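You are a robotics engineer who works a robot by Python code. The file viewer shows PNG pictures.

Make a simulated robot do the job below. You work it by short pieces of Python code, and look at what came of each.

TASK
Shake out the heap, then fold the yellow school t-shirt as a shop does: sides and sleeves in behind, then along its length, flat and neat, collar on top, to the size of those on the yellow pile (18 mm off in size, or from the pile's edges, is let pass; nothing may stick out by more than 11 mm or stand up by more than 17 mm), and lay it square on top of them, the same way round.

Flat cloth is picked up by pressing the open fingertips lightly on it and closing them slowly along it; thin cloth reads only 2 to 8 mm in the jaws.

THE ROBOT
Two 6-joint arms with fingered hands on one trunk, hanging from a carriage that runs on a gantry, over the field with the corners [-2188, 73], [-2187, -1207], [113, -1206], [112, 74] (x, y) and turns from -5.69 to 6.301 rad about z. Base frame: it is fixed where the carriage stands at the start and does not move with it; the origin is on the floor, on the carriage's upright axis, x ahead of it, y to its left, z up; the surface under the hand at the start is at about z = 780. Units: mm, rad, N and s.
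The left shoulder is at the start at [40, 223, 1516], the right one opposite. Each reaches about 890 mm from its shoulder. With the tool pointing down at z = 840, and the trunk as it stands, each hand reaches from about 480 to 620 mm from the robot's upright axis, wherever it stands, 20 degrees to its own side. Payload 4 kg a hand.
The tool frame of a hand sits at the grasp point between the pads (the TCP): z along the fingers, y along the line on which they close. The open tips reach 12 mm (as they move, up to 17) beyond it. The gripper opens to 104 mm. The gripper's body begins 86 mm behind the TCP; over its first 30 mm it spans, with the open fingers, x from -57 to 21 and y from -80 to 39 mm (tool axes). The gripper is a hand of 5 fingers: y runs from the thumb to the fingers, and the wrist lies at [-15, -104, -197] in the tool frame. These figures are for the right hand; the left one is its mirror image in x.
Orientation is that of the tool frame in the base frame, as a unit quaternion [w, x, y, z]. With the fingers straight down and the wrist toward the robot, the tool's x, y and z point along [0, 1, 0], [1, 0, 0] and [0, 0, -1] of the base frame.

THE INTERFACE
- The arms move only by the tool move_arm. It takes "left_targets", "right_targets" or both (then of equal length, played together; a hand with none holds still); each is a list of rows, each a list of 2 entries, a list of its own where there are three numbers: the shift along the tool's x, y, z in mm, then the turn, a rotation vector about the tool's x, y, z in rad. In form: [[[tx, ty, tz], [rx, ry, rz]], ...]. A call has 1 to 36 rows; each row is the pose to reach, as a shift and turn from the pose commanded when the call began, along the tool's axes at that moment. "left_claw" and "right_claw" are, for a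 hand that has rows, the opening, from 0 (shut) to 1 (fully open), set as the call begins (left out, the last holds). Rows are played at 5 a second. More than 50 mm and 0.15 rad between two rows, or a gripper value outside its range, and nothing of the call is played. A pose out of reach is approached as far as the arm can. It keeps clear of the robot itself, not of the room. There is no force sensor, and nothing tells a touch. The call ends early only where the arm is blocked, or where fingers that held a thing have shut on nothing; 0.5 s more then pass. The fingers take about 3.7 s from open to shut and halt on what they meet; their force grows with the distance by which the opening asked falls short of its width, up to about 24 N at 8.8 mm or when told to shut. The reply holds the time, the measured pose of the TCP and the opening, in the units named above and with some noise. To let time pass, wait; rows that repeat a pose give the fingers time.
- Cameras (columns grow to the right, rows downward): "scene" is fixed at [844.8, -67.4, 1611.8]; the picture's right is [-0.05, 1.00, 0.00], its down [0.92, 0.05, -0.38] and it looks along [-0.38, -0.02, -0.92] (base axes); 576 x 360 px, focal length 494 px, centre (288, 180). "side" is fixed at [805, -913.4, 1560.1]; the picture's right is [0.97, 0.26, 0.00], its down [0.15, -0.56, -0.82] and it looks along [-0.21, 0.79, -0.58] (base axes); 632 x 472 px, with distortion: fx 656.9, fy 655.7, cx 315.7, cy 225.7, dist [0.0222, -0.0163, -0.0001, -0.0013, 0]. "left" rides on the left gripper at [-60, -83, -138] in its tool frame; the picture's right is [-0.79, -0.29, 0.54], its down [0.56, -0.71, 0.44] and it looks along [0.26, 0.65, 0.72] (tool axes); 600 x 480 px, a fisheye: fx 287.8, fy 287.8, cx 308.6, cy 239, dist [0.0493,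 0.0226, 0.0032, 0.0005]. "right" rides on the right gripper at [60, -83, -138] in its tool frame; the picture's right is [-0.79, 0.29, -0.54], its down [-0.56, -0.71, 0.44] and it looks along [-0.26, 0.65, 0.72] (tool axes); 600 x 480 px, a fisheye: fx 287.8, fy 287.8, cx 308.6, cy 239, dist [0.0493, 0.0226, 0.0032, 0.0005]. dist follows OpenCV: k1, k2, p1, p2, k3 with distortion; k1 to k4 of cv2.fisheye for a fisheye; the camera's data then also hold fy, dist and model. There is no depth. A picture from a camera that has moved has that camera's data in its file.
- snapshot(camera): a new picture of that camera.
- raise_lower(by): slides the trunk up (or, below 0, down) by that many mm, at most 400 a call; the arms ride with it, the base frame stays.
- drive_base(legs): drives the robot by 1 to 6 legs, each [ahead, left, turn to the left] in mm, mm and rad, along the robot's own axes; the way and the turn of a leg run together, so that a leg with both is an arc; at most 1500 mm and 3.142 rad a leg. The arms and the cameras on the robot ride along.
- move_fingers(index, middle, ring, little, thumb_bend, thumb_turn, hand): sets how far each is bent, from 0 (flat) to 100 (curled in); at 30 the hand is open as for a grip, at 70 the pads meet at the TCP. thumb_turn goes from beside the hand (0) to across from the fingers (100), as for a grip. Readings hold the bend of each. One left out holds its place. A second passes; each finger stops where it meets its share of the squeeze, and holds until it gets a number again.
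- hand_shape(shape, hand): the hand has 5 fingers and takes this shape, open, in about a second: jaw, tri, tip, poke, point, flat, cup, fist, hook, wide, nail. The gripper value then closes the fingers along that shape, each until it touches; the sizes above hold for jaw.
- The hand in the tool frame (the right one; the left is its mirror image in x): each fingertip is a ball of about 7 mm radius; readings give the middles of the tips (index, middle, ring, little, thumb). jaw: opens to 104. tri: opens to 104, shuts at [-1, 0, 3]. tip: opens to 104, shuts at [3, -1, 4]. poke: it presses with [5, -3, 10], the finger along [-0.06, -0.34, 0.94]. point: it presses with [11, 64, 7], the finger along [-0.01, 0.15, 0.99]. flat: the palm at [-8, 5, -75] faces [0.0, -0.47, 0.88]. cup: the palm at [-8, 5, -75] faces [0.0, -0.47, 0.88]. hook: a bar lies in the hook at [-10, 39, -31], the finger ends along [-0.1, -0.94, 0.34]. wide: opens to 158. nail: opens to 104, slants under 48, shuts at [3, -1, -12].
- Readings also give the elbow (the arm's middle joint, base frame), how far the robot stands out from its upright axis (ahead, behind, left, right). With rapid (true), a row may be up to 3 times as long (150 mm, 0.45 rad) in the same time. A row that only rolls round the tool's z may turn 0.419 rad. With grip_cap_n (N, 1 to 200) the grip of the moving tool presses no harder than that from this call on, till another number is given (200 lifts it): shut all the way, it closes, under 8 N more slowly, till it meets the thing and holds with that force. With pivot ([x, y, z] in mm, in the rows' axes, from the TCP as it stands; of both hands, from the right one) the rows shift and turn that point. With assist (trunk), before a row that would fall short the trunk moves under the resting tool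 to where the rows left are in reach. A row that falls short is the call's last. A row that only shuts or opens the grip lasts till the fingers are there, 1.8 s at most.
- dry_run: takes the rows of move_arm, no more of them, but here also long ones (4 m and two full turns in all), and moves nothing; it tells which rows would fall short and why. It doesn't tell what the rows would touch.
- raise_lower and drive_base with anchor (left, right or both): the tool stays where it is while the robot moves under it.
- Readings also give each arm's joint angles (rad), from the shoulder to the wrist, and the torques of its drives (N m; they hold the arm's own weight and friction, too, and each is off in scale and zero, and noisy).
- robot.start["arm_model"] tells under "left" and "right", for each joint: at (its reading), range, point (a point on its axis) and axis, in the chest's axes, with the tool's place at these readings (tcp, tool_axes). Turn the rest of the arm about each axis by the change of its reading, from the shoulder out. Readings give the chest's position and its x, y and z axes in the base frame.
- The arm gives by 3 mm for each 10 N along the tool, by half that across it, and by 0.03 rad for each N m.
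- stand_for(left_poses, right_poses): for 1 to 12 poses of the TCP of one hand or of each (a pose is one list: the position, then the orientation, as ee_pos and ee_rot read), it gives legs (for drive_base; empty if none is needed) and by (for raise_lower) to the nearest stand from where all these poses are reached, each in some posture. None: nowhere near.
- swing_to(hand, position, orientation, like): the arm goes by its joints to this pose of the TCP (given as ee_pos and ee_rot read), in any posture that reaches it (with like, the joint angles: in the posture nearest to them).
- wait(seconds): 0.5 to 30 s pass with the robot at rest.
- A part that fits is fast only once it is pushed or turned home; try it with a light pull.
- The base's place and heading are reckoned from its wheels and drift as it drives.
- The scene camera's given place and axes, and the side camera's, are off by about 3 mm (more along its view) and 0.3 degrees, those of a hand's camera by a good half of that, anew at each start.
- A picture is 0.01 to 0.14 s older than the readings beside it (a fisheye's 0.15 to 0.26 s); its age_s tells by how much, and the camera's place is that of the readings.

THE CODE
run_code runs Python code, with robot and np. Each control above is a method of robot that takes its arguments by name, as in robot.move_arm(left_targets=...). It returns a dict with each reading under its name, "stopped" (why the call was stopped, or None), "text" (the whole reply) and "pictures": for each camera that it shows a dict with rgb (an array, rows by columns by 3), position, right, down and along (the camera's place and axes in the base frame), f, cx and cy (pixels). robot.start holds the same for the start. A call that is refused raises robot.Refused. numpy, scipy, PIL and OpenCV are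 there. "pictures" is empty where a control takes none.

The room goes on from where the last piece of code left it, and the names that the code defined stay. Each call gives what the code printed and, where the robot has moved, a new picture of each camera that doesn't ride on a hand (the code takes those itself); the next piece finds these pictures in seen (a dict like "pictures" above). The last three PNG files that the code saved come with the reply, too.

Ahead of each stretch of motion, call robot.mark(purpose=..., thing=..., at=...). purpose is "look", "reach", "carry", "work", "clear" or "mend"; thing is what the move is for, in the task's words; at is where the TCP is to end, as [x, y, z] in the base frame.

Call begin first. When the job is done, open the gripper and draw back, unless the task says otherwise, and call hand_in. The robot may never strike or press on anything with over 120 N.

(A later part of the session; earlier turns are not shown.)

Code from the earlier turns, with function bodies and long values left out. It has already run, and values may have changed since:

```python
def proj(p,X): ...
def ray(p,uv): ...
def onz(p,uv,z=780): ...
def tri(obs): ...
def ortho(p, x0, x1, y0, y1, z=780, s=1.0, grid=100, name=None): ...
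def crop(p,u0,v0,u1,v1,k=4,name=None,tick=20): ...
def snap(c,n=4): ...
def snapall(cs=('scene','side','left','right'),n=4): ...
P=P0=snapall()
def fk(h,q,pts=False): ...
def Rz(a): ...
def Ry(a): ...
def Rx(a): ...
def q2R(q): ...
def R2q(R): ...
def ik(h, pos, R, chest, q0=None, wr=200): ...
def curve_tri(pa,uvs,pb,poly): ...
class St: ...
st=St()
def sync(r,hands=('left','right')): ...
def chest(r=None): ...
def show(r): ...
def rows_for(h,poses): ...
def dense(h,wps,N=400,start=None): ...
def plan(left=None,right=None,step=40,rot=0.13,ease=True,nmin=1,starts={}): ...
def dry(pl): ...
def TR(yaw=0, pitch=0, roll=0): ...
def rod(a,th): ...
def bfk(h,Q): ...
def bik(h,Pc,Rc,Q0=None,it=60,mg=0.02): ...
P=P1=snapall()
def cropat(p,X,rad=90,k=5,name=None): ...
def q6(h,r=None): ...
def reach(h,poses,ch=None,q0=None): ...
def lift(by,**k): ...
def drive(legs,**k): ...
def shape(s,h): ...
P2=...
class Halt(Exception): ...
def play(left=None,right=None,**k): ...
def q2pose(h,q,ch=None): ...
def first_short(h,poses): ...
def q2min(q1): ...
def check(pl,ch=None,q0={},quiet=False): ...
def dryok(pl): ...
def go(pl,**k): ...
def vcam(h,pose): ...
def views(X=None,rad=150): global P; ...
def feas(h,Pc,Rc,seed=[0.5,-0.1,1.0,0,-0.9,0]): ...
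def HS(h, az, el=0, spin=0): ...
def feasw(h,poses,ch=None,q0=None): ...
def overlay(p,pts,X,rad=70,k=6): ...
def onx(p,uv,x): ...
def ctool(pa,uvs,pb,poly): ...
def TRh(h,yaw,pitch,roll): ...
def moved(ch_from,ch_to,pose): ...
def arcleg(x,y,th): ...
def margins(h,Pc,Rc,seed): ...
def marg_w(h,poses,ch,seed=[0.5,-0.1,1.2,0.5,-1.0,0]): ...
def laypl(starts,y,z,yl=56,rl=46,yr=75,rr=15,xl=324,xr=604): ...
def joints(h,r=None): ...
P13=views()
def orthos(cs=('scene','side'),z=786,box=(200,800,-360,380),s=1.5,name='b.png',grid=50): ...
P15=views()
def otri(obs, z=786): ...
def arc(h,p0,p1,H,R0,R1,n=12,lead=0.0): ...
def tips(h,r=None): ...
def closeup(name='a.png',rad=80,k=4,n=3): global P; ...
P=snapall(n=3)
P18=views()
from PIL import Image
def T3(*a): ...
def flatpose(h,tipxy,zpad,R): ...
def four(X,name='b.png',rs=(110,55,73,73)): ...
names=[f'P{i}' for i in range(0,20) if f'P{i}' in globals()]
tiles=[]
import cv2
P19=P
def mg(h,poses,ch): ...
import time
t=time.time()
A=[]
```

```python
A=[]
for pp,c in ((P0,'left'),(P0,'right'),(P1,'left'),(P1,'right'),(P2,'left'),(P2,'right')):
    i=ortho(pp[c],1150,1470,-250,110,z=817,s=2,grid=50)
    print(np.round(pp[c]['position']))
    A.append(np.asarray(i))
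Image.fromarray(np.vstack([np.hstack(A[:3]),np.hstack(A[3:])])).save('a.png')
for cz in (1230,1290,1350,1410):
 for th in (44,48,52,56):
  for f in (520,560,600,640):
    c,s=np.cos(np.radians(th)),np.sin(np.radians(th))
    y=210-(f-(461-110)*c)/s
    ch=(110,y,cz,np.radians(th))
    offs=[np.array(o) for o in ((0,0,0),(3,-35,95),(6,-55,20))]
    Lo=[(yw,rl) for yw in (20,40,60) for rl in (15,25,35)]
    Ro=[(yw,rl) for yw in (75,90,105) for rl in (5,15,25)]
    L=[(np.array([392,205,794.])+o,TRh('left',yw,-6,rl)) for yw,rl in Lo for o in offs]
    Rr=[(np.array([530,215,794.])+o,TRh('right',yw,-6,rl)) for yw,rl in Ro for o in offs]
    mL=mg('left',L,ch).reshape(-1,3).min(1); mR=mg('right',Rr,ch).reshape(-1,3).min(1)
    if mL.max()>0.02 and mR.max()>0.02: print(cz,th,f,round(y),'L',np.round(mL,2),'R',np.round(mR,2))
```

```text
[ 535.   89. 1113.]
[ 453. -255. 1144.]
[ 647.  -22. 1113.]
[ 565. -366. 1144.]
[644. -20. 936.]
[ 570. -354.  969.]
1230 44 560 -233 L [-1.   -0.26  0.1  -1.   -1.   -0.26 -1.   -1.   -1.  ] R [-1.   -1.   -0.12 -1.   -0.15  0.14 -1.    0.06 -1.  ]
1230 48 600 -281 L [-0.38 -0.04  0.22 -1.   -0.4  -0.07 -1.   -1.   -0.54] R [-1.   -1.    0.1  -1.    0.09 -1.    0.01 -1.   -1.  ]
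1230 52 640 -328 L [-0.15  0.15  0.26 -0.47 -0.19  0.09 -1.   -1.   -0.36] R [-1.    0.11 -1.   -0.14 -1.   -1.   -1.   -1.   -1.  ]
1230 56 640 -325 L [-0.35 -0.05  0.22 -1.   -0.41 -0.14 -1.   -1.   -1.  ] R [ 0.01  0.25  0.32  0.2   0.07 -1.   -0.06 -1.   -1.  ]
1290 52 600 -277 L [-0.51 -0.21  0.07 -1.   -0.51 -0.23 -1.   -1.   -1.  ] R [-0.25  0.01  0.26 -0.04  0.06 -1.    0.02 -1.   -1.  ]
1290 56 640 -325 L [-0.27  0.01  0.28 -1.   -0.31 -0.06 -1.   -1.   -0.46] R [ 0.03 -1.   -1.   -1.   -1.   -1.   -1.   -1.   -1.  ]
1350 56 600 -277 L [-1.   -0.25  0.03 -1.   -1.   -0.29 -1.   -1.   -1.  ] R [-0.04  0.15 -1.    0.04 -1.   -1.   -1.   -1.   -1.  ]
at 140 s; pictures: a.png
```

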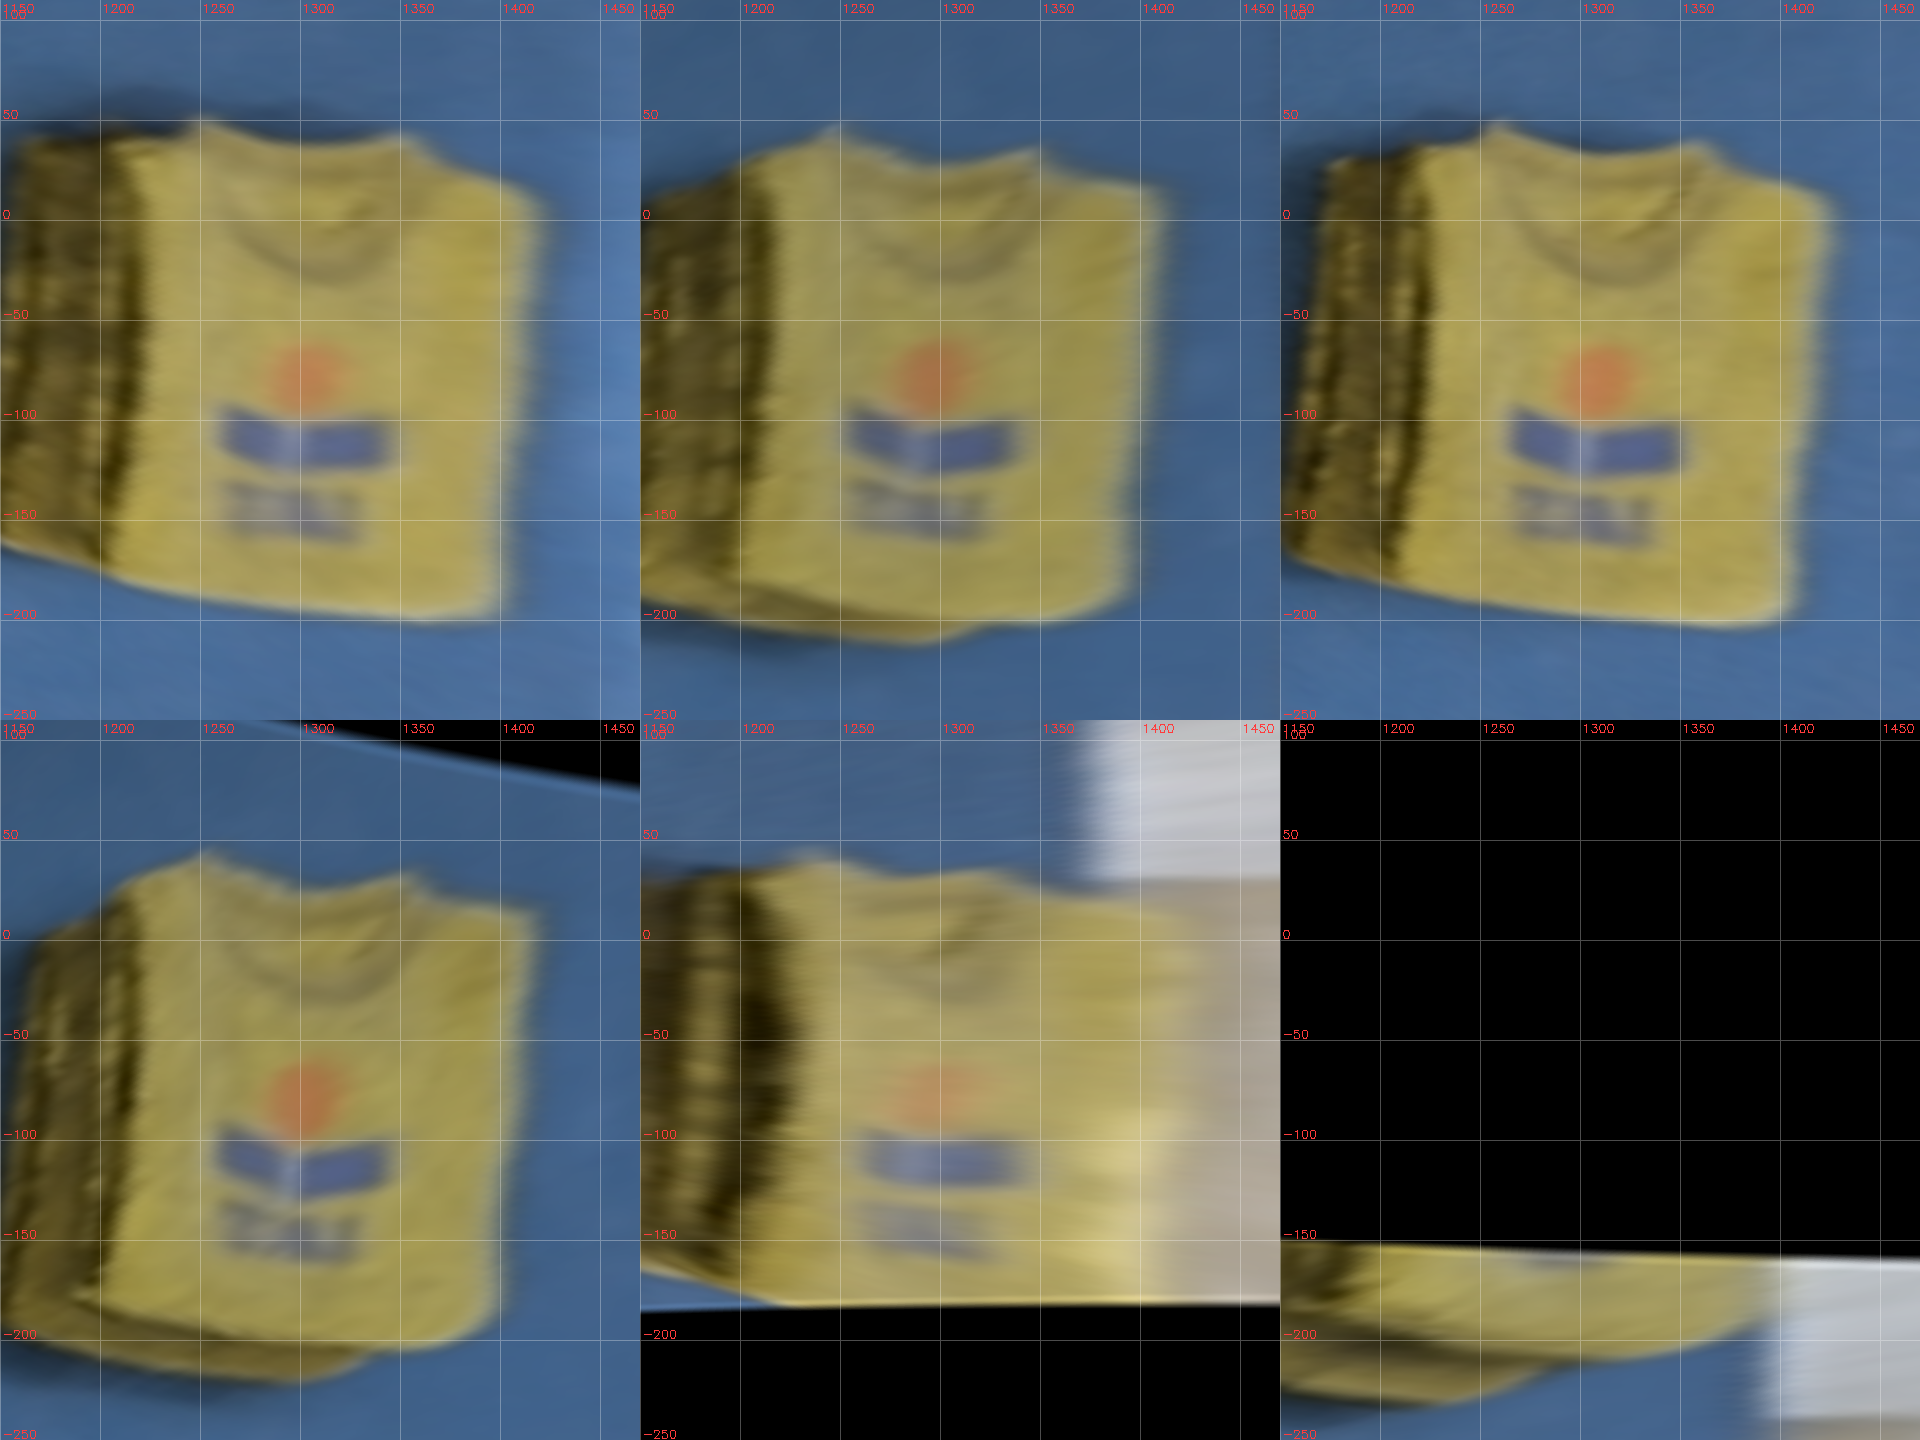

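```python
Lo=[(yw,rl) for yw in (-75,-45,-20,0) for rl in (0,15,30)]
print([ (o,int(marg_w('left',[(np.array([392,205,794.]),TRh('left',o[0],2,o[1]))],(110,-250,1250,1.0))[2][0][4][1]) ) for o in Lo][:1])
def wristc(h,p,R):
    v=np.array([-15,-137.2,-197-0.0])
    v=np.array([-14.9,-104.5,-197.3]); 
    if h=='left': v=v*[-1,1,1]
    return p+R@v
print([(o,np.round(wristc('left',np.array([392,205,794.]),TRh('left',o[0],4,o[1])))[1]) for o in Lo])
for cz in (1230,1290,1350):
 for th in (52,58,64,70):
  for f in (500,540,580,620):
    c,s=np.cos(np.radians(th)),np.sin(np.radians(th))
    y=210-(f-(461-100)*c)/s
    ch=(100,y,cz,np.radians(th))
    offs=[np.array(o) for o in ((0,0,0),(10,-35,95),(20,-55,20))]
    Ro=[(yw,rl) for yw in (80,95) for rl in (0,10,20)]
    L=[(np.array([392,205,794.])+o,TRh('left',yw,4,rl)) for yw,rl in Lo for o in offs]
    Rr=[(np.array([530,215,794.])+o,TRh('right',yw,-6,rl)) for yw,rl in Ro for o in offs]
    mL=mg('left',L,ch).reshape(-1,3).min(1); mR=mg('right',Rr,ch).reshape(-1,3).min(1)
    if mL.max()>0.02 and mR.max()>0.02: print(cz,th,f,round(y),'L',np.round(mL,2),'R',np.round(mR,2))
```

```text
[((-75, 0), 80)]
[((-75, 0), np.float64(323.0)), ((-75, 15), np.float64(335.0)), ((-75, 30), np.float64(346.0)), ((-45, 0), np.float64(299.0)), ((-45, 15), np.float64(334.0)), ((-45, 30), np.float64(366.0)), ((-20, 0), np.float64(259.0)), ((-20, 15), np.float64(307.0)), ((-20, 30), np.float64(349.0)), ((0, 0), np.float64(220.0)), ((0, 15), np.float64(270.0)), ((0, 30), np.float64(317.0))]
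1230 52 620 -295 L [-1.   -1.   -1.   -1.   -1.   -1.   -0.26  0.1  -0.04 -1.   -0.13  0.21] R [-0.13  0.13  0.35  0.06  0.23 -1.  ]
1230 58 620 -296 L [-1.   -1.   -1.   -0.15 -1.   -1.   -1.   -0.07 -1.   -1.   -1.    0.07] R [0.13 0.38 0.42 0.31 0.37 0.31]
1290 52 580 -244 L [-1.   -1.   -1.   -0.29  0.02 -1.   -1.   -0.2   0.13 -1.   -0.48 -0.04] R [-0.22  0.06  0.33 -0.03  0.26  0.18]
1290 52 620 -295 L [-1.   -1.   -1.    0.13 -1.   -1.   -0.19  0.21 -1.   -0.51 -0.06  0.33] R [-0.12  0.07 -1.    0.03 -1.   -1.  ]
1350 52 580 -244 L [-1.   -1.   -1.   -0.16 -1.   -1.   -0.46 -0.07 -1.   -1.   -0.33  0.09] R [-0.17  0.1  -0.08  0.01 -1.   -1.  ]
at 140 s; pictures: none, as the robot has not moved
```

```python
t=time.time(); res=[]
Lo=[(yw,pt,rl) for yw in (40,50,60,70,80) for pt in (-8,) for rl in (22,30)]
Ro=[(yw,pt,rl) for yw in (75,85,95,105) for pt in (-5,) for rl in (15,22,30)]
offs=[np.array(o) for o in ((0,0,0),(0,0,90))]
L=[(np.array([388,204,794.])+o,TRh('left',*a)) for a in Lo for o in offs]
Rr=[(np.array([533,216,794.])+o,TRh('right',*a)) for a in Ro for o in offs]
for cz in (1060,1120,1180,1240):
 for th in (50,53,56,59,62):
  for f in (640,670,700,730):
    c,s=np.cos(np.radians(th)),np.sin(np.radians(th))
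    y=210-(f-(461-110)*c)/s
    ch=(110,y,cz,np.radians(th))
    mL=mg('left',L,ch).reshape(-1,2).min(1); mR=mg('right',Rr,ch).reshape(-1,2).min(1)
    okL=[Lo[i] for i in range(len(Lo)) if mL[i]>0.04]; okR=[Ro[i] for i in range(len(Ro)) if mR[i]>0.04]
    if okL and okR: print(cz,th,f,round(y),'L',np.round(mL,2),'R',np.round(mR,2))
print(time.time()-t)
```

```text
1060 50 640 -331 L [-1.    0.02 -1.    0.03  0.03  0.06 -0.14 -0.02 -1.   -0.28] R [-1.    0.17  0.32  0.15  0.28  0.2   0.19 -1.   -1.   -1.   -1.   -1.  ]
1060 53 640 -327 L [-1.    0.02  0.02  0.04 -0.15  0.01 -1.   -0.24 -1.   -1.  ] R [ 0.18  0.32  0.38  0.29  0.36  0.38  0.36  0.28 -1.    0.15 -1.   -1.  ]
1060 53 670 -364 L [ 0.06  0.09  0.08  0.11  0.11  0.13  0.02  0.13 -0.17 -0.11] R [ 0.18  0.31  0.29  0.13 -1.   -1.   -1.   -1.   -1.   -1.   -1.   -1.  ]
1060 56 640 -325 L [ 0.02  0.04 -0.12  0.06 -1.   -0.18 -1.   -1.   -1.   -1.  ] R [ 0.32  0.32  0.33  0.3   0.31  0.32  0.29  0.3   0.3   0.3   0.12 -1.  ]
1060 56 670 -361 L [ 0.08  0.1   0.11  0.13  0.03  0.16 -0.17 -0.07 -1.   -1.  ] R [ 0.32  0.45  0.47  0.37  0.29  0.14  0.11 -1.   -1.   -1.   -1.   -1.  ]
1060 59 640 -326 L [-0.07  0.06 -1.   -0.1  -1.   -1.   -1.   -1.   -1.   -1.  ] R [ 0.28  0.28  0.3   0.26  0.26  0.28  0.25  0.25  0.27  0.24  0.26 -1.  ]
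1060 59 670 -361 L [ 0.11  0.13  0.06  0.15 -0.13  0.   -1.   -1.   -1.   -1.  ] R [ 0.41  0.41  0.42  0.4   0.41  0.37  0.35  0.17 -1.   -0.13 -1.   -1.  ]
1060 59 700 -396 L [ 0.18  0.2   0.2   0.22  0.19  0.25  0.01  0.1  -1.   -0.12] R [ 0.28  0.27  0.22 -0.03 -1.   -1.   -1.   -1.   -1.   -1.   -1.   -1.  ]
1060 62 670 -362 L [ 0.11  0.16 -0.06  0.09 -1.   -0.13 -1.   -1.   -1.   -1.  ] R [ 0.36  0.37  0.38  0.35  0.36  0.38  0.35  0.36  0.11  0.25 -1.   -1.  ]
1060 62 700 -396 L [ 0.22  0.23  0.22  0.25  0.05  0.18 -1.   -0.04 -1.   -1.  ] R [ 0.43  0.42  0.4   0.27  0.16 -1.   -1.   -1.   -1.   -1.   -1.   -1.  ]
1120 50 640 -331 L [ 0.09  0.13  0.13  0.16  0.02  0.19 -0.19 -0.06 -1.   -0.31] R [-1.    0.18  0.33  0.15  0.16 -1.   -1.   -1.   -1.   -1.   -1.   -1.  ]
1120 53 640 -327 L [ 0.11  0.13  0.01  0.17 -0.19 -0.03 -1.   -0.27 -1.   -1.  ] R [ 0.19  0.33  0.47  0.29  0.4   0.28  0.29  0.01 -1.   -1.   -1.   -1.  ]
1120 53 670 -364 L [ 0.17  0.2   0.2   0.23  0.16  0.26 -0.03  0.09 -0.21 -0.14] R [ 0.19  0.15 -0.02 -1.   -1.   -1.   -1.   -1.   -1.   -1.   -1.   -1.  ]
1120 56 640 -325 L [ 0.02  0.15 -0.17  0.02 -1.   -0.21 -1.   -1.   -1.   -1.  ] R [ 0.33  0.42  0.43  0.4   0.4   0.41  0.38  0.33 -0.05  0.24 -1.   -1.  ]
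1120 56 670 -361 L [ 0.19  0.21  0.16  0.24 -0.03  0.12 -0.21 -0.1  -1.   -1.  ] R [ 0.33  0.38  0.33  0.24  0.08 -1.   -1.   -1.   -1.   -1.   -1.   -1.  ]
1120 59 640 -326 L [-0.12  0.08 -1.   -0.13 -1.   -1.   -1.   -1.   -1.   -1.  ] R [ 0.38  0.38  0.4   0.36  0.36  0.37  0.34  0.34  0.3   0.32  0.16 -1.  ]
1120 59 670 -361 L [ 0.19  0.23  0.01  0.18 -0.17 -0.04 -1.   -1.   -1.   -1.  ] R [ 0.48  0.51  0.49  0.41  0.33  0.17  0.19 -1.   -1.   -1.   -1.   -1.  ]
1120 59 700 -396 L [ 0.28  0.3   0.31  0.33  0.14  0.27 -0.04  0.05 -1.   -0.16] R [ 0.11  0.03 -1.   -1.   -1.   -1.   -1.   -1.   -1.   -1.   -1.   -1.  ]
1120 62 670 -362 L [ 0.08  0.26 -0.1   0.05 -1.   -0.16 -1.   -1.   -1.   -1.  ] R [ 0.46  0.47  0.48  0.45  0.45  0.36  0.36  0.18 -1.   -0.07 -1.   -1.  ]
1120 62 700 -396 L [ 0.32  0.33  0.19  0.34  0.02  0.14 -1.   -0.08 -1.   -1.  ] R [ 0.31  0.29  0.23  0.07 -1.   -1.   -1.   -1.   -1.   -1.   -1.   -1.  ]
1180 50 640 -331 L [ 0.23  0.26  0.19  0.3   0.    0.17 -0.19 -0.05 -0.37 -0.3 ] R [ 0.07  0.19 -0.01 -0.12 -1.   -1.   -1.   -1.   -1.   -1.   -1.   -1.  ]
1180 53 640 -327 L [ 0.18  0.26 -0.    0.19 -0.19 -0.03 -1.   -0.27 -1.   -1.  ] R [ 0.21  0.35  0.34  0.29  0.15 -1.   -0.15 -1.   -1.   -1.   -1.   -1.  ]
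1180 56 640 -325 L [ 0.02  0.21 -0.16  0.02 -1.   -0.2  -1.   -1.   -1.   -1.  ] R [ 0.34  0.49  0.5   0.46  0.37  0.2   0.27 -0.13 -1.   -1.   -1.   -1.  ]
1180 56 670 -361 L [ 0.31  0.33  0.15  0.32 -0.03  0.12 -0.2  -0.09 -1.   -0.32] R [ 0.2   0.13 -1.   -1.   -1.   -1.   -1.   -1.   -1.   -1.   -1.   -1.  ]
1180 59 640 -326 L [-0.11  0.08 -1.   -0.12 -1.   -1.   -1.   -1.   -1.   -1.  ] R [ 0.45  0.5   0.51  0.48  0.48  0.39  0.42  0.26 -1.    0.17 -1.   -1.  ]
1180 59 670 -361 L [ 0.18  0.35  0.01  0.17 -0.17 -0.03 -1.   -0.25 -1.   -1.  ] R [ 0.37  0.34  0.26  0.2  -0.1  -1.   -1.   -1.   -1.   -1.   -1.   -1.  ]
1180 62 670 -362 L [ 0.08  0.26 -0.1   0.06 -1.   -0.15 -1.   -1.   -1.   -1.  ] R [ 0.49  0.47  0.41  0.36  0.25 -0.12  0.08 -1.   -1.   -1.   -1.   -1.  ]
1240 53 640 -327 L [ 0.18  0.38 -0.    0.19 -0.19 -0.03 -0.39 -0.27 -1.   -0.5 ] R [ 0.16  0.03 -1.   -1.   -1.   -1.   -1.   -1.   -1.   -1.   -1.   -1.  ]
1240 56 640 -325 L [ 0.01  0.21 -0.17  0.02 -0.36 -0.21 -1.   -0.44 -1.   -1.  ] R [ 0.33  0.3   0.18  0.17 -1.   -1.   -1.   -1.   -1.   -1.   -1.   -1.  ]
1240 59 640 -326 L [-0.12  0.07 -0.31 -0.13 -1.   -0.35 -1.   -1.   -1.   -1.  ] R [ 0.45  0.44  0.36  0.35  0.22 -1.    0.06 -1.   -1.   -1.   -1.   -1.  ]
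1240 62 670 -362 L [ 0.07  0.25 -0.11  0.05 -1.   -0.16 -1.   -1.   -1.   -1.  ] R [ 0.24  0.16 -1.   -1.   -1.   -1.   -1.   -1.   -1.   -1.   -1.   -1.  ]
4.549826622009277
at 140 s; pictures: none, as the robot has not moved
```

```python
im=P['side']['rgb'][:130,:200]
A=[np.asarray(Image.fromarray(im).resize((800,520),Image.BICUBIC))]
im=robot.start['pictures']['side']['rgb'][:130,:200] if 'pictures' in robot.start else im
A.append(np.asarray(Image.fromarray(im).resize((800,520),Image.BICUBIC)))
B=[np.asarray(Image.fromarray(pp['side']['rgb']).resize((800,598))) for pp in (P13,P15)]
Image.fromarray(np.vstack([np.hstack(A),np.hstack(B)])).save('a.png')
for x in (60,100,130,160): print(x,np.round(onx(P['side'],(42,36),x)))
```

```text
60 [  60.   53. 1167.]
100 [ 100.    1. 1188.]
130 [ 130.  -38. 1204.]
160 [ 160.  -77. 1220.]
at 140 s; pictures: a.png
```

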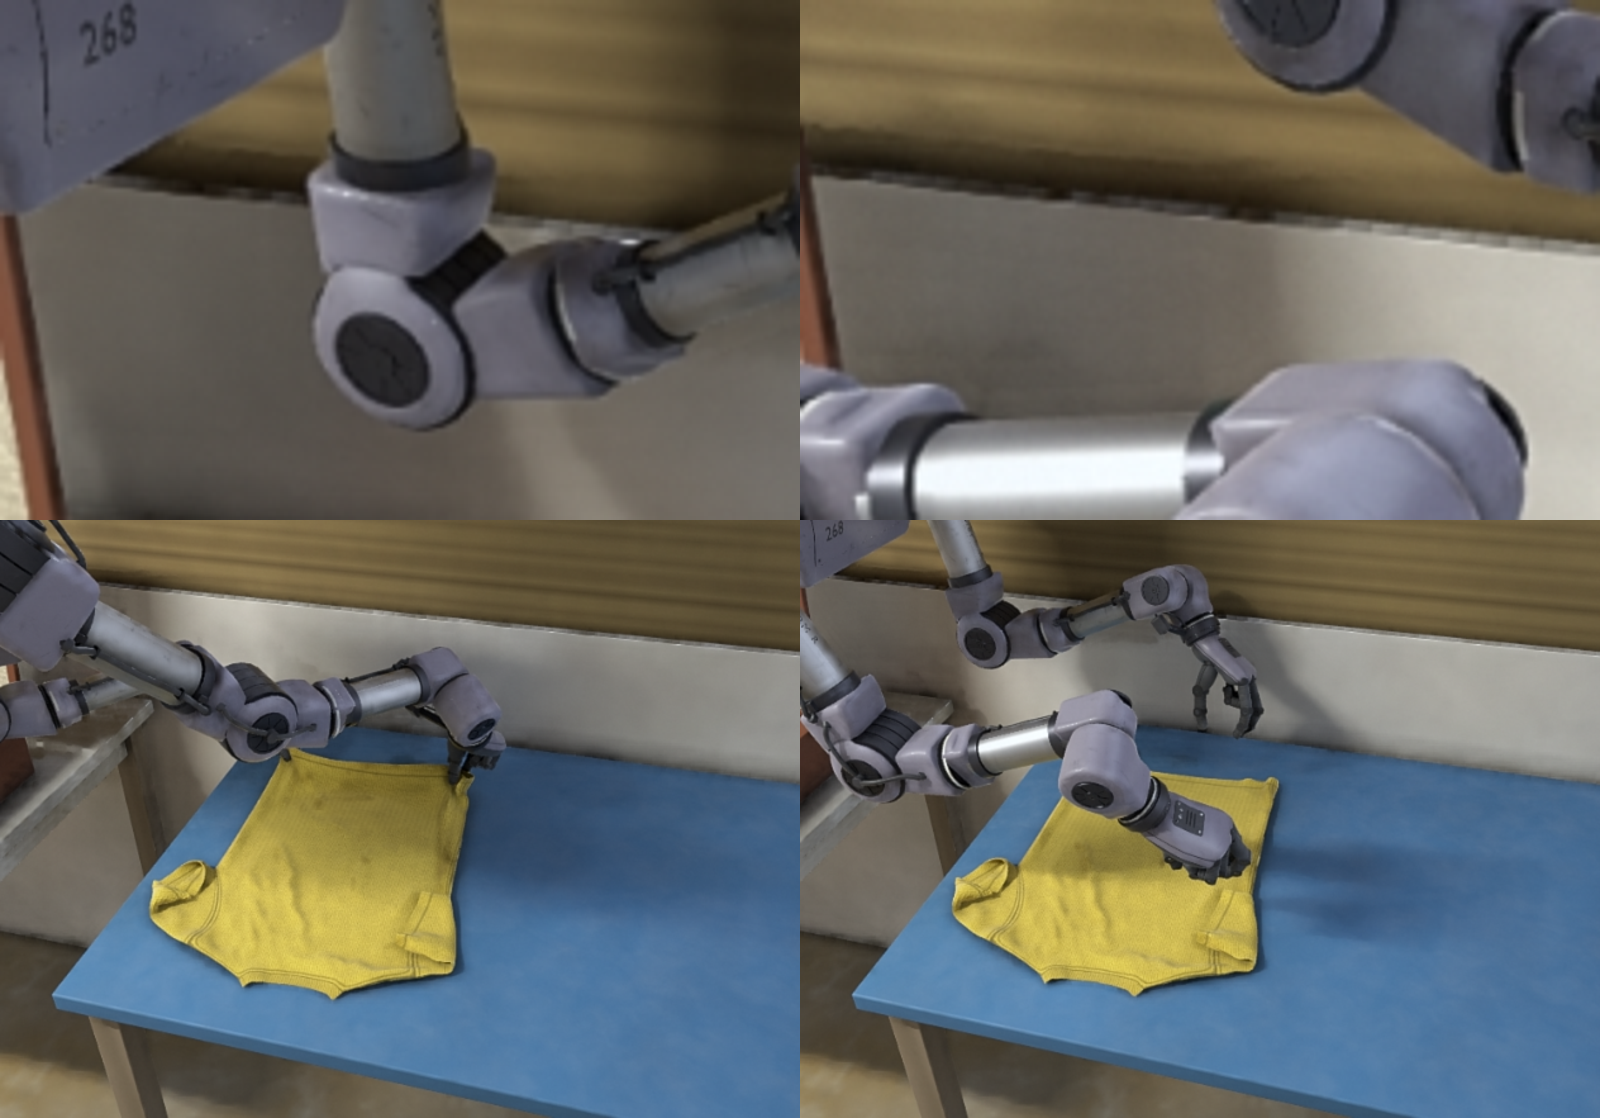

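```python
print('near corner',[np.round(onz(P['left'],(392.5,391),z)) for z in (784,790,796)], [np.round(onz(P['scene'],(449,123),z)) for z in (790,796)])
print('near flap corner',T3(('left',337,338),('scene',454.3,150.5),('side',284,193),('right',11.5,70)))
print('near bottom hem',np.round(onz(P['left'],(362,368),783)), np.round(onz(P['scene'],(452,155),783)),np.round(onz(P['scene'],(454.5,168),783)))
print('far corner',T3(('scene',464.8,203),('side',329.5,196.5),('right',80,61.5)),[np.round(onz(P['scene'],(464.5,209.5),z)) for z in (786,792)], np.round(onz(P['side'],(334.5,202),790)))
print('far flap mid',T3(('scene',460.5,190),('side',317,198),('right',65,68.5)))
print('far flap peak',T3(('scene',456,172.5),('side',303.5,194.5),('right',46.5,64.5),('left',306,302)))
print('collar tips',np.round(onz(P['side'],(195,365.5),785)),np.round(onz(P['side'],(265,375.5),785)),np.round(onz(P['scene'],(184,201),785)))
```

```text
near corner [array([370., 211., 784.]), array([369., 211., 790.]), array([368., 212., 796.])] [array([374., 213., 790.]), array([377., 211., 796.])]
near flap corner (array([434.8, 216.2, 801.6]), [2.4, 2.3, 3.8, 1.4])
near bottom hem [403. 216. 783.] [437. 216. 783.] [464. 219. 783.]
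far corner (array([534.4, 228.4, 800.9]), [4.0, 3.9, 2.4]) [array([544., 229., 786.]), array([547., 227., 792.])] [544. 233. 790.]
far flap mid (array([508.7, 223.8, 795.2]), [2.8, 4.4, 2.5])
far flap peak (array([480. , 214.7, 806. ]), [2.8, 3.5, 2.7, 0.8])
collar tips [ 440. -270.  785.] [ 552. -262.  785.] [ 553. -267.  785.]
at 140 s; pictures: none, as the robot has not moved
```

```python
gL=np.array([391,204,795.]); gR=np.array([527,216,794.])
res=[]
offs=[np.array(o) for o in ((0,0,0),(0,0,60),(0,-15,125),(3,-30,25))]
for yl,rl in ((55,26),(60,26),(65,28)):
  RL_=TRh('left',yl,-1,rl); RR_=TRh('right',80,-1,18)
  L=[(gL+o,RL_) for o in offs]; Rr=[(gR+o,RR_) for o in offs]
  best=[]
  for cz in (1080,1110,1140):
    for th in (55,57,59,61):
      for y in (-350,-365,-380,-395,-410):
        ch=(100,y,cz,np.radians(th))
        a=mg('left',L,ch); b=mg('right',Rr,ch)
        best.append((round(float(min(a.min(),b.min())),3),cz,th,y,np.round(a,2),np.round(b,2)))
  best.sort(key=lambda v:-v[0]); print(yl,rl); 
  for b in best[:4]: print('  ',b)
```

```text
55 26
   (0.003, 1080, 57, -395, array([0.26, 0.33, 0.25, 0.  ]), array([0.16, 0.28, 0.46, 0.52]))
   (-0.024, 1080, 59, -410, array([0.29, 0.35, 0.29, 0.04]), array([-0.02,  0.18,  0.4 ,  0.49]))
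   (-0.025, 1110, 57, -395, array([ 0.23,  0.29,  0.26, -0.03]), array([-0.  ,  0.24,  0.47,  0.5 ]))
   (-0.034, 1080, 55, -380, array([ 0.23,  0.31,  0.2 , -0.03]), array([0.26, 0.36, 0.4 , 0.43]))
60 26
   (-0.077, 1080, 59, -410, array([ 0.18,  0.24,  0.22, -0.08]), array([-0.02,  0.18,  0.4 ,  0.49]))
   (-0.119, 1080, 57, -395, array([ 0.14,  0.22,  0.2 , -0.12]), array([0.16, 0.28, 0.46, 0.52]))
   (-0.146, 1110, 57, -395, array([ 0.12,  0.17,  0.14, -0.15]), array([-0.  ,  0.24,  0.47,  0.5 ]))
   (-0.162, 1080, 55, -380, array([ 0.11,  0.19,  0.18, -0.16]), array([0.26, 0.36, 0.4 , 0.43]))
65 28
   (-0.162, 1080, 55, -395, array([ 0.16,  0.24,  0.23, -0.1 ]), array([-0.16,  0.13,  0.37,  0.42]))
   (-0.164, 1080, 59, -410, array([ 0.1 ,  0.16,  0.13, -0.16]), array([-0.02,  0.18,  0.4 ,  0.49]))
   (-0.21, 1080, 57, -395, array([ 0.06,  0.13,  0.11, -0.21]), array([0.16, 0.28, 0.46, 0.52]))
   (-0.23, 1110, 57, -395, array([ 0.04,  0.09,  0.05, -0.23]), array([-0.  ,  0.24,  0.47,  0.5 ]))
at 140 s; pictures: none, as the robot has not moved
```

```python
RL_=TRh('left',60,-1,26); RR_=TRh('right',80,-1,18)
chT=(100,-395,1080,np.radians(57))
ch0=chest()
pre={'left':(gL+[0,0,70],RL_),'right':(gR+[0,0,70],RR_)}
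rel={h:moved(chT,ch0,pre[h]) for h in pre}
print({h:np.round(rel[h][0]) for h in rel})
pl=plan(left=[rel['left']],right=[rel['right']],step=45,rot=0.13)
print(check(pl)); print(dryok(pl))
leg=arcleg(100,-395,np.radians(57)); print(leg)
```

```text
{'left': array([ 690.,  115., 1116.]), 'right': array([ 774.,    8., 1115.])}
left n 12 maxerr 0.0  body -0.00@6 lim 0.12 |q5| 1.39 dq 0.10 elb y<263 z>986 wr y<316 z>1076 end [ 0.77 -0.28  1.54  0.05 -1.61  0.35]
right n 12 maxerr 0.0  body 0.04@5 lim 0.16 |q5| 1.09 dq 0.29 elb y<-108 z>986 wr y<-101 z>1041 end [ 1.25 -0.24  0.64  0.3  -1.31 -0.08]
False
DRY left row 7, 8, 9, 10, 11, 12 (row 7: the arm would meet the robot's body; short by 36.0 mm and 0.052 rad; another posture of the arm reaches the last pose; with assist the robot looks for a place from which the rows are in reach)
False
[-147.75224973934178, -424.98058842793756, 0.9919376817663935]
at 140 s; pictures: scene, side
```

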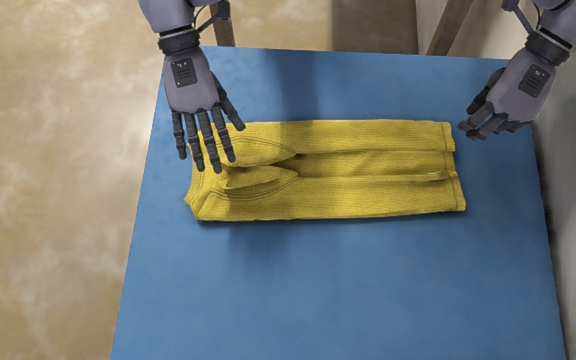

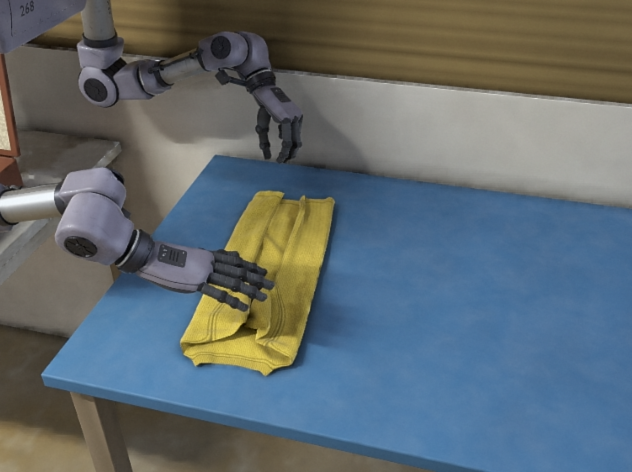

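```python
pl=plan(left=[(np.array([585,190,1025.]),TRh('left',-10,2,23)),rel['left']],right=[(np.array([640,-115,1010.]),TRh('right',20,5,14)),rel['right']],step=45,rot=0.13)
ok=check(pl) and dryok(pl); print(ok)
if ok:
    robot.mark(purpose='reach',thing='yellow school t-shirt (hem corners)',at=[391,204,795])
    shape('tri','right')
    go(pl,lc=0.3,rc=0.3)
    drive([leg]); print(chest())
```

```text
left n 12 maxerr 0.0  body 0.08@11 lim 0.12 |q5| 1.39 dq 0.10 elb y<272 z>986 wr y<321 z>1077 end [ 0.77 -0.28  1.54  0.05 -1.61  0.35]
right n 12 maxerr 0.0  body 0.16@5 lim 0.16 |q5| 1.08 dq 0.27 elb y<-110 z>987 wr y<-101 z>1042 end [ 1.25 -0.24  0.64  0.3  -1.31 -0.08]
True
right tri [29.0, 29.0, 92.0, 93.0, 32.0, 94.0] [[10.8, 59.2, 2.2], [-9.9, 59.5, 4.2], [-26.1, -7.1, -49.6], [-41.6, -8.9, -58.1], [6.3, -53.4, 4.4]] 99.9
left n 12 maxerr 0.0  body 0.08@11 lim 0.12 |q5| 1.39 dq 0.10 elb y<272 z>986 wr y<321 z>1077 end [ 0.77 -0.28  1.54  0.05 -1.61  0.35]
right n 12 maxerr 0.0  body 0.16@5 lim 0.16 |q5| 1.08 dq 0.27 elb y<-110 z>987 wr y<-101 z>1042 end [ 1.25 -0.24  0.64  0.3  -1.31 -0.08]
t 144.0 stopped None chest [  29.3     30.9   1331.2      0.003]
  left [ 689.5  114.8 1116.2] err [-0.5 -0.2  0. ] rot err 0.005 w 31.9 q [ 0.77 -0.28  0.    1.54  0.04 -1.61  0.35] elb [321.0, 159.0, 1115.0]
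  right [ 774.6    7.6 1115.1] err [ 0.1 -0.1 -0.1] rot err 0.007 w 30.4 q [ 1.25 -0.24  0.    0.62  0.3  -1.31 -0.08] elb [397.0, -110.0, 1256.0]
t 147.2 stopped None chest [ 102.9 -395.4 1331.2    1. ]
  left [ 390.8  204.6 1116.2] err [0. 0. 0.] rot err 0.000 w 31.9 q [ 0.77 -0.28  0.    1.54  0.04 -1.61  0.35] elb [153.0, -80.0, 1115.0]
  right [ 527.3  217.8 1114.9] err [0. 0. 0.] rot err 0.000 w 30.4 q [ 1.25 -0.24  0.    0.63  0.3  -1.31 -0.08] elb [420.0, -163.0, 1255.0]
(102.9, -395.4, 1331.2, 0.9997953025094034)
at 147 s; pictures: scene, side
```

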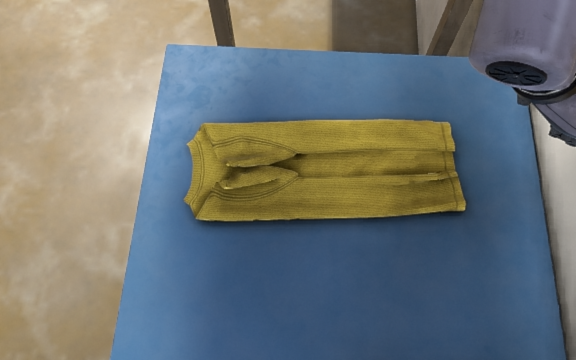

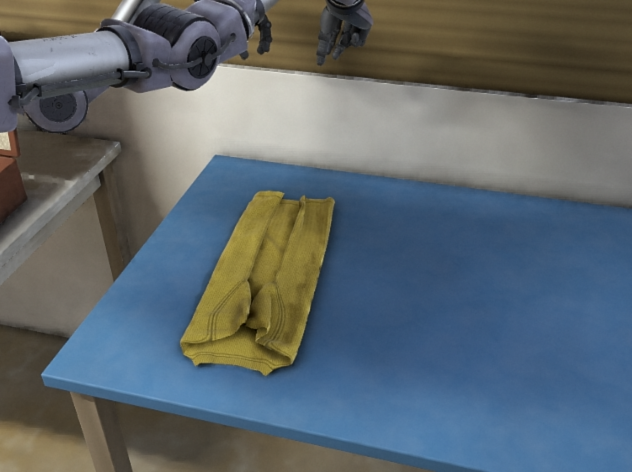

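```python
chL=(chest()[0],chest()[1],1080,chest()[3])
for h,g,R in (('left',gL,RL_),('right',gR,RR_)):
    ok,q,J=feasw(h,[(g,R)],chL); print(h,ok,np.round(q,2),np.round(J[0]).tolist(),mg(h,[(g,R),(g+[0,-20,110],R)],chL))
views(); P20=P
lift(1080-chest()[2])
views()
print(st.r['left_fingertips'],st.r['right_fingertips'])
orthos(('scene','left','right'),786,(330,600,120,290),2.4)
```

```text
left [ True] [[ 0.66 -0.27  1.49  0.06 -1.46  0.31]] [[-4.0, -279.0, 1080.0], [-63.0, -241.0, 1080.0], [137.0, -98.0, 837.0], [199.0, -21.0, 867.0], [254.0, 166.0, 967.0], [287.0, 185.0, 927.0]] [0.139 0.122]
right [ True] [[ 1.18 -0.23  0.55  0.31 -1.17 -0.14]] [[253.0, -444.0, 1080.0], [312.0, -482.0, 1080.0], [419.0, -169.0, 980.0], [453.0, -73.0, 967.0], [584.0, 103.0, 979.0], [576.0, 138.0, 936.0]] [0.202 0.488]
t 150.8 stopped None chest [ 103.1 -395.4 1080.3    1. ]
  left [390.7 204.7 865.9] err [0. 0. 0.] rot err 0.000 w 31.9 q [ 0.77 -0.28  0.    1.54  0.04 -1.61  0.35] elb [153.0, -80.0, 864.0]
  right [527.1 217.7 864.2] err [0. 0. 0.] rot err 0.000 w 30.4 q [ 1.25 -0.24  0.    0.63  0.3  -1.31 -0.08] elb [420.0, -163.0, 1003.0]
[[-8.0, 22.3, 2.2], [10.4, 22.8, 4.0], [25.9, -8.3, -56.3], [43.1, -9.4, -61.6], [0.5, -23.2, 2.9]] [[8.7, 22.9, 4.0], [-10.1, 22.0, 3.8], [-25.8, -7.3, -55.2], [-41.6, -10.4, -62.0], [-0.4, -23.1, 2.8]]
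at 151 s; pictures: scene, side, a.png, b.png
```

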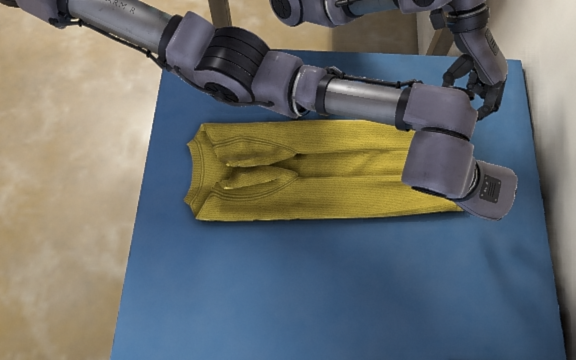

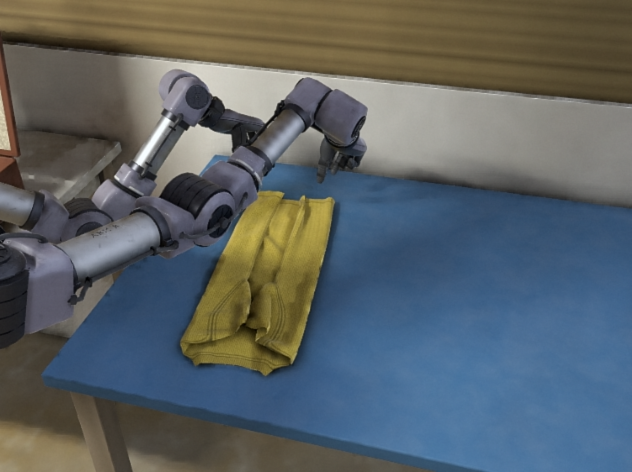

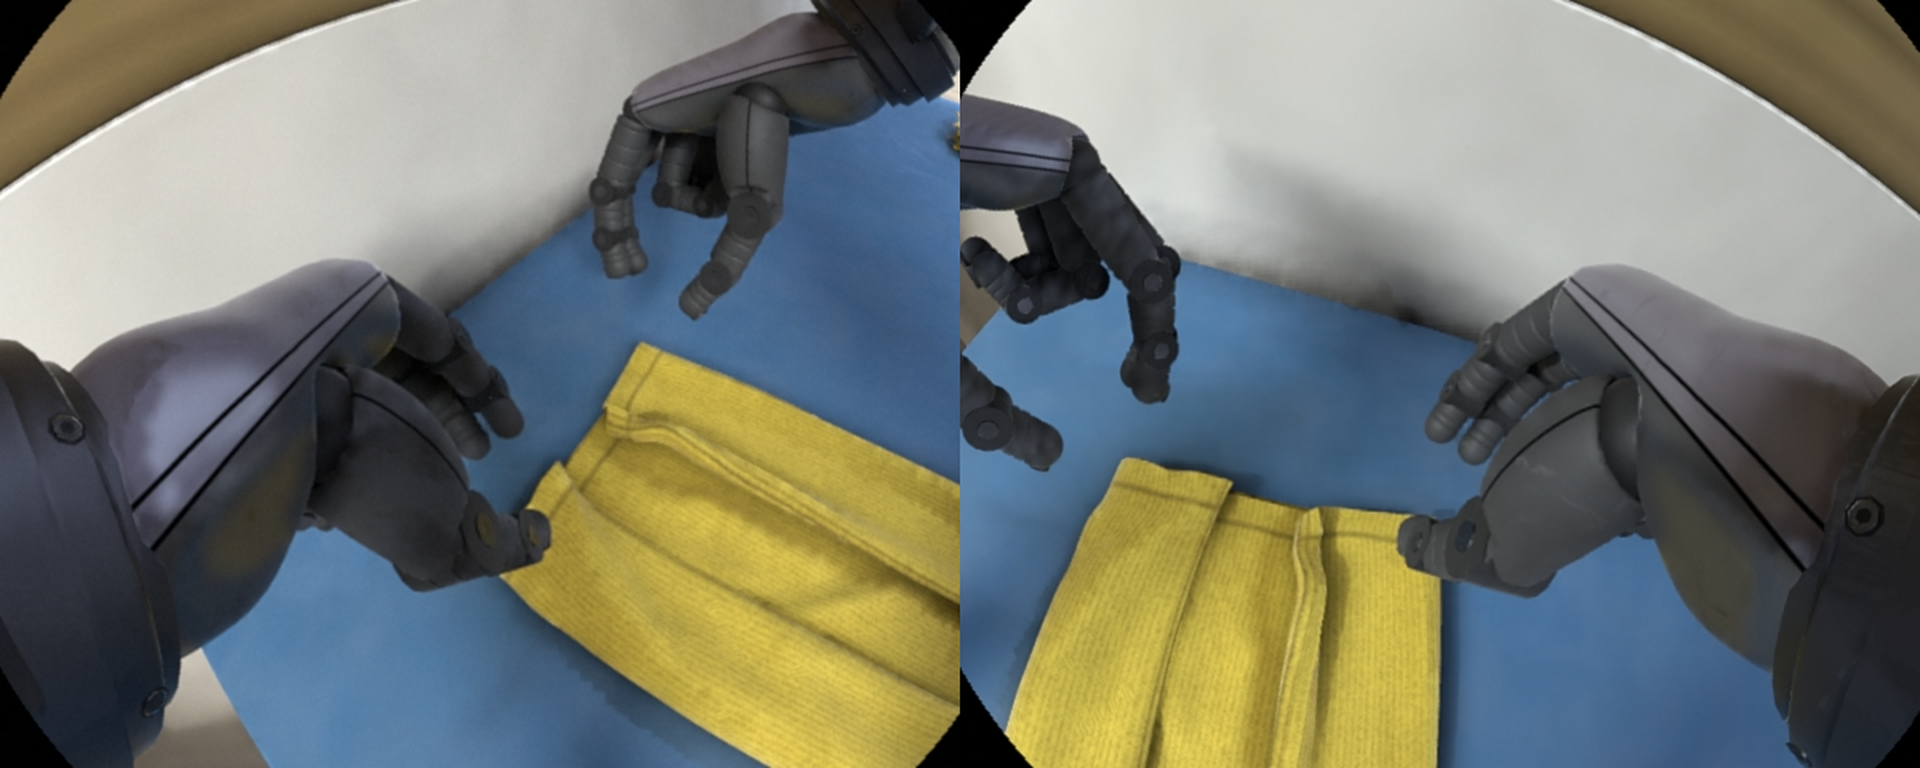

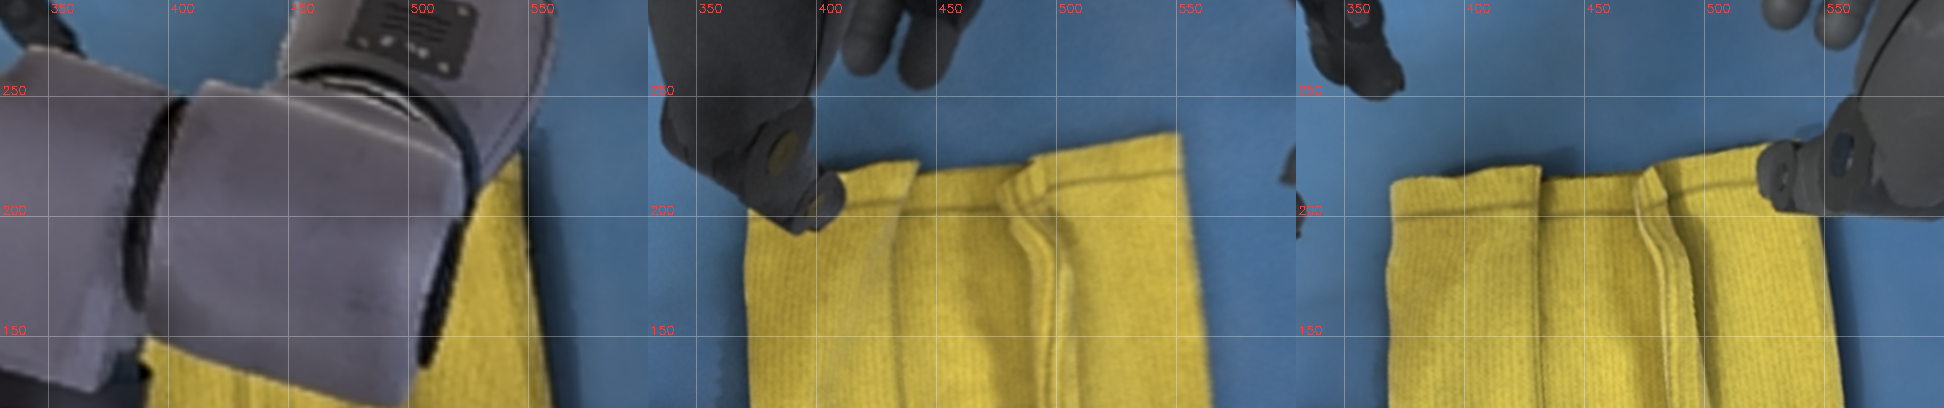

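```python
def zfor(h,R,zt=787.6):
    F=np.array(st.r[h+'_fingertips'])[[0,1,4]]
    W=F@R.T; return zt-W[:,2].min(),W
zl,Wl=zfor('left',RL_); zr,Wr=zfor('right',RR_)
gL=np.array([391,204,zl]); gR=np.array([528,217,zr])
print(np.round(Wl+gL,1),np.round(Wr+gR,1))
pl=plan(left=[(gL+[0,2,22],RL_),(gL,RL_)],right=[(gR+[0,2,22],RR_),(gR,RR_)],step=22)
go(pl)
closeup()
```

```text
[[409.2 219.3 797.3]
 [395.8 227.4 787.6]
 [380.1 183.5 793.7]] [[522.6 241.2 793.2]
 [540.1 237.1 787.6]
 [523.5 194.3 792.3]]
left n 5 maxerr 0.0  body 0.05@4 lim 0.12 |q5| 1.46 dq 0.04 elb y<-83 z>838 wr y<168 z>969 end [ 0.67 -0.27  1.49  0.06 -1.46  0.31]
right n 5 maxerr 0.0  body 0.16@0 lim 0.16 |q5| 1.16 dq 0.04 elb y<-164 z>984 wr y<106 z>980 end [ 1.19 -0.23  0.53  0.31 -1.16 -0.14]
t 152.2 stopped None chest [ 103.2 -395.  1080.4    1. ]
  left [391.3 204.9 796.8] err [0.3 0.9 0.6] rot err 0.008 w 32.3 q [ 0.66 -0.27  0.    1.49  0.06 -1.46  0.3 ] elb [137.0, -98.0, 838.0]
  right [528.  217.7 796. ] err [0.  0.7 1.3] rot err 0.003 w 30.4 q [ 1.19 -0.23  0.    0.53  0.31 -1.16 -0.14] elb [420.0, -168.0, 985.0]
at 152 s; pictures: scene, side, a.png
```

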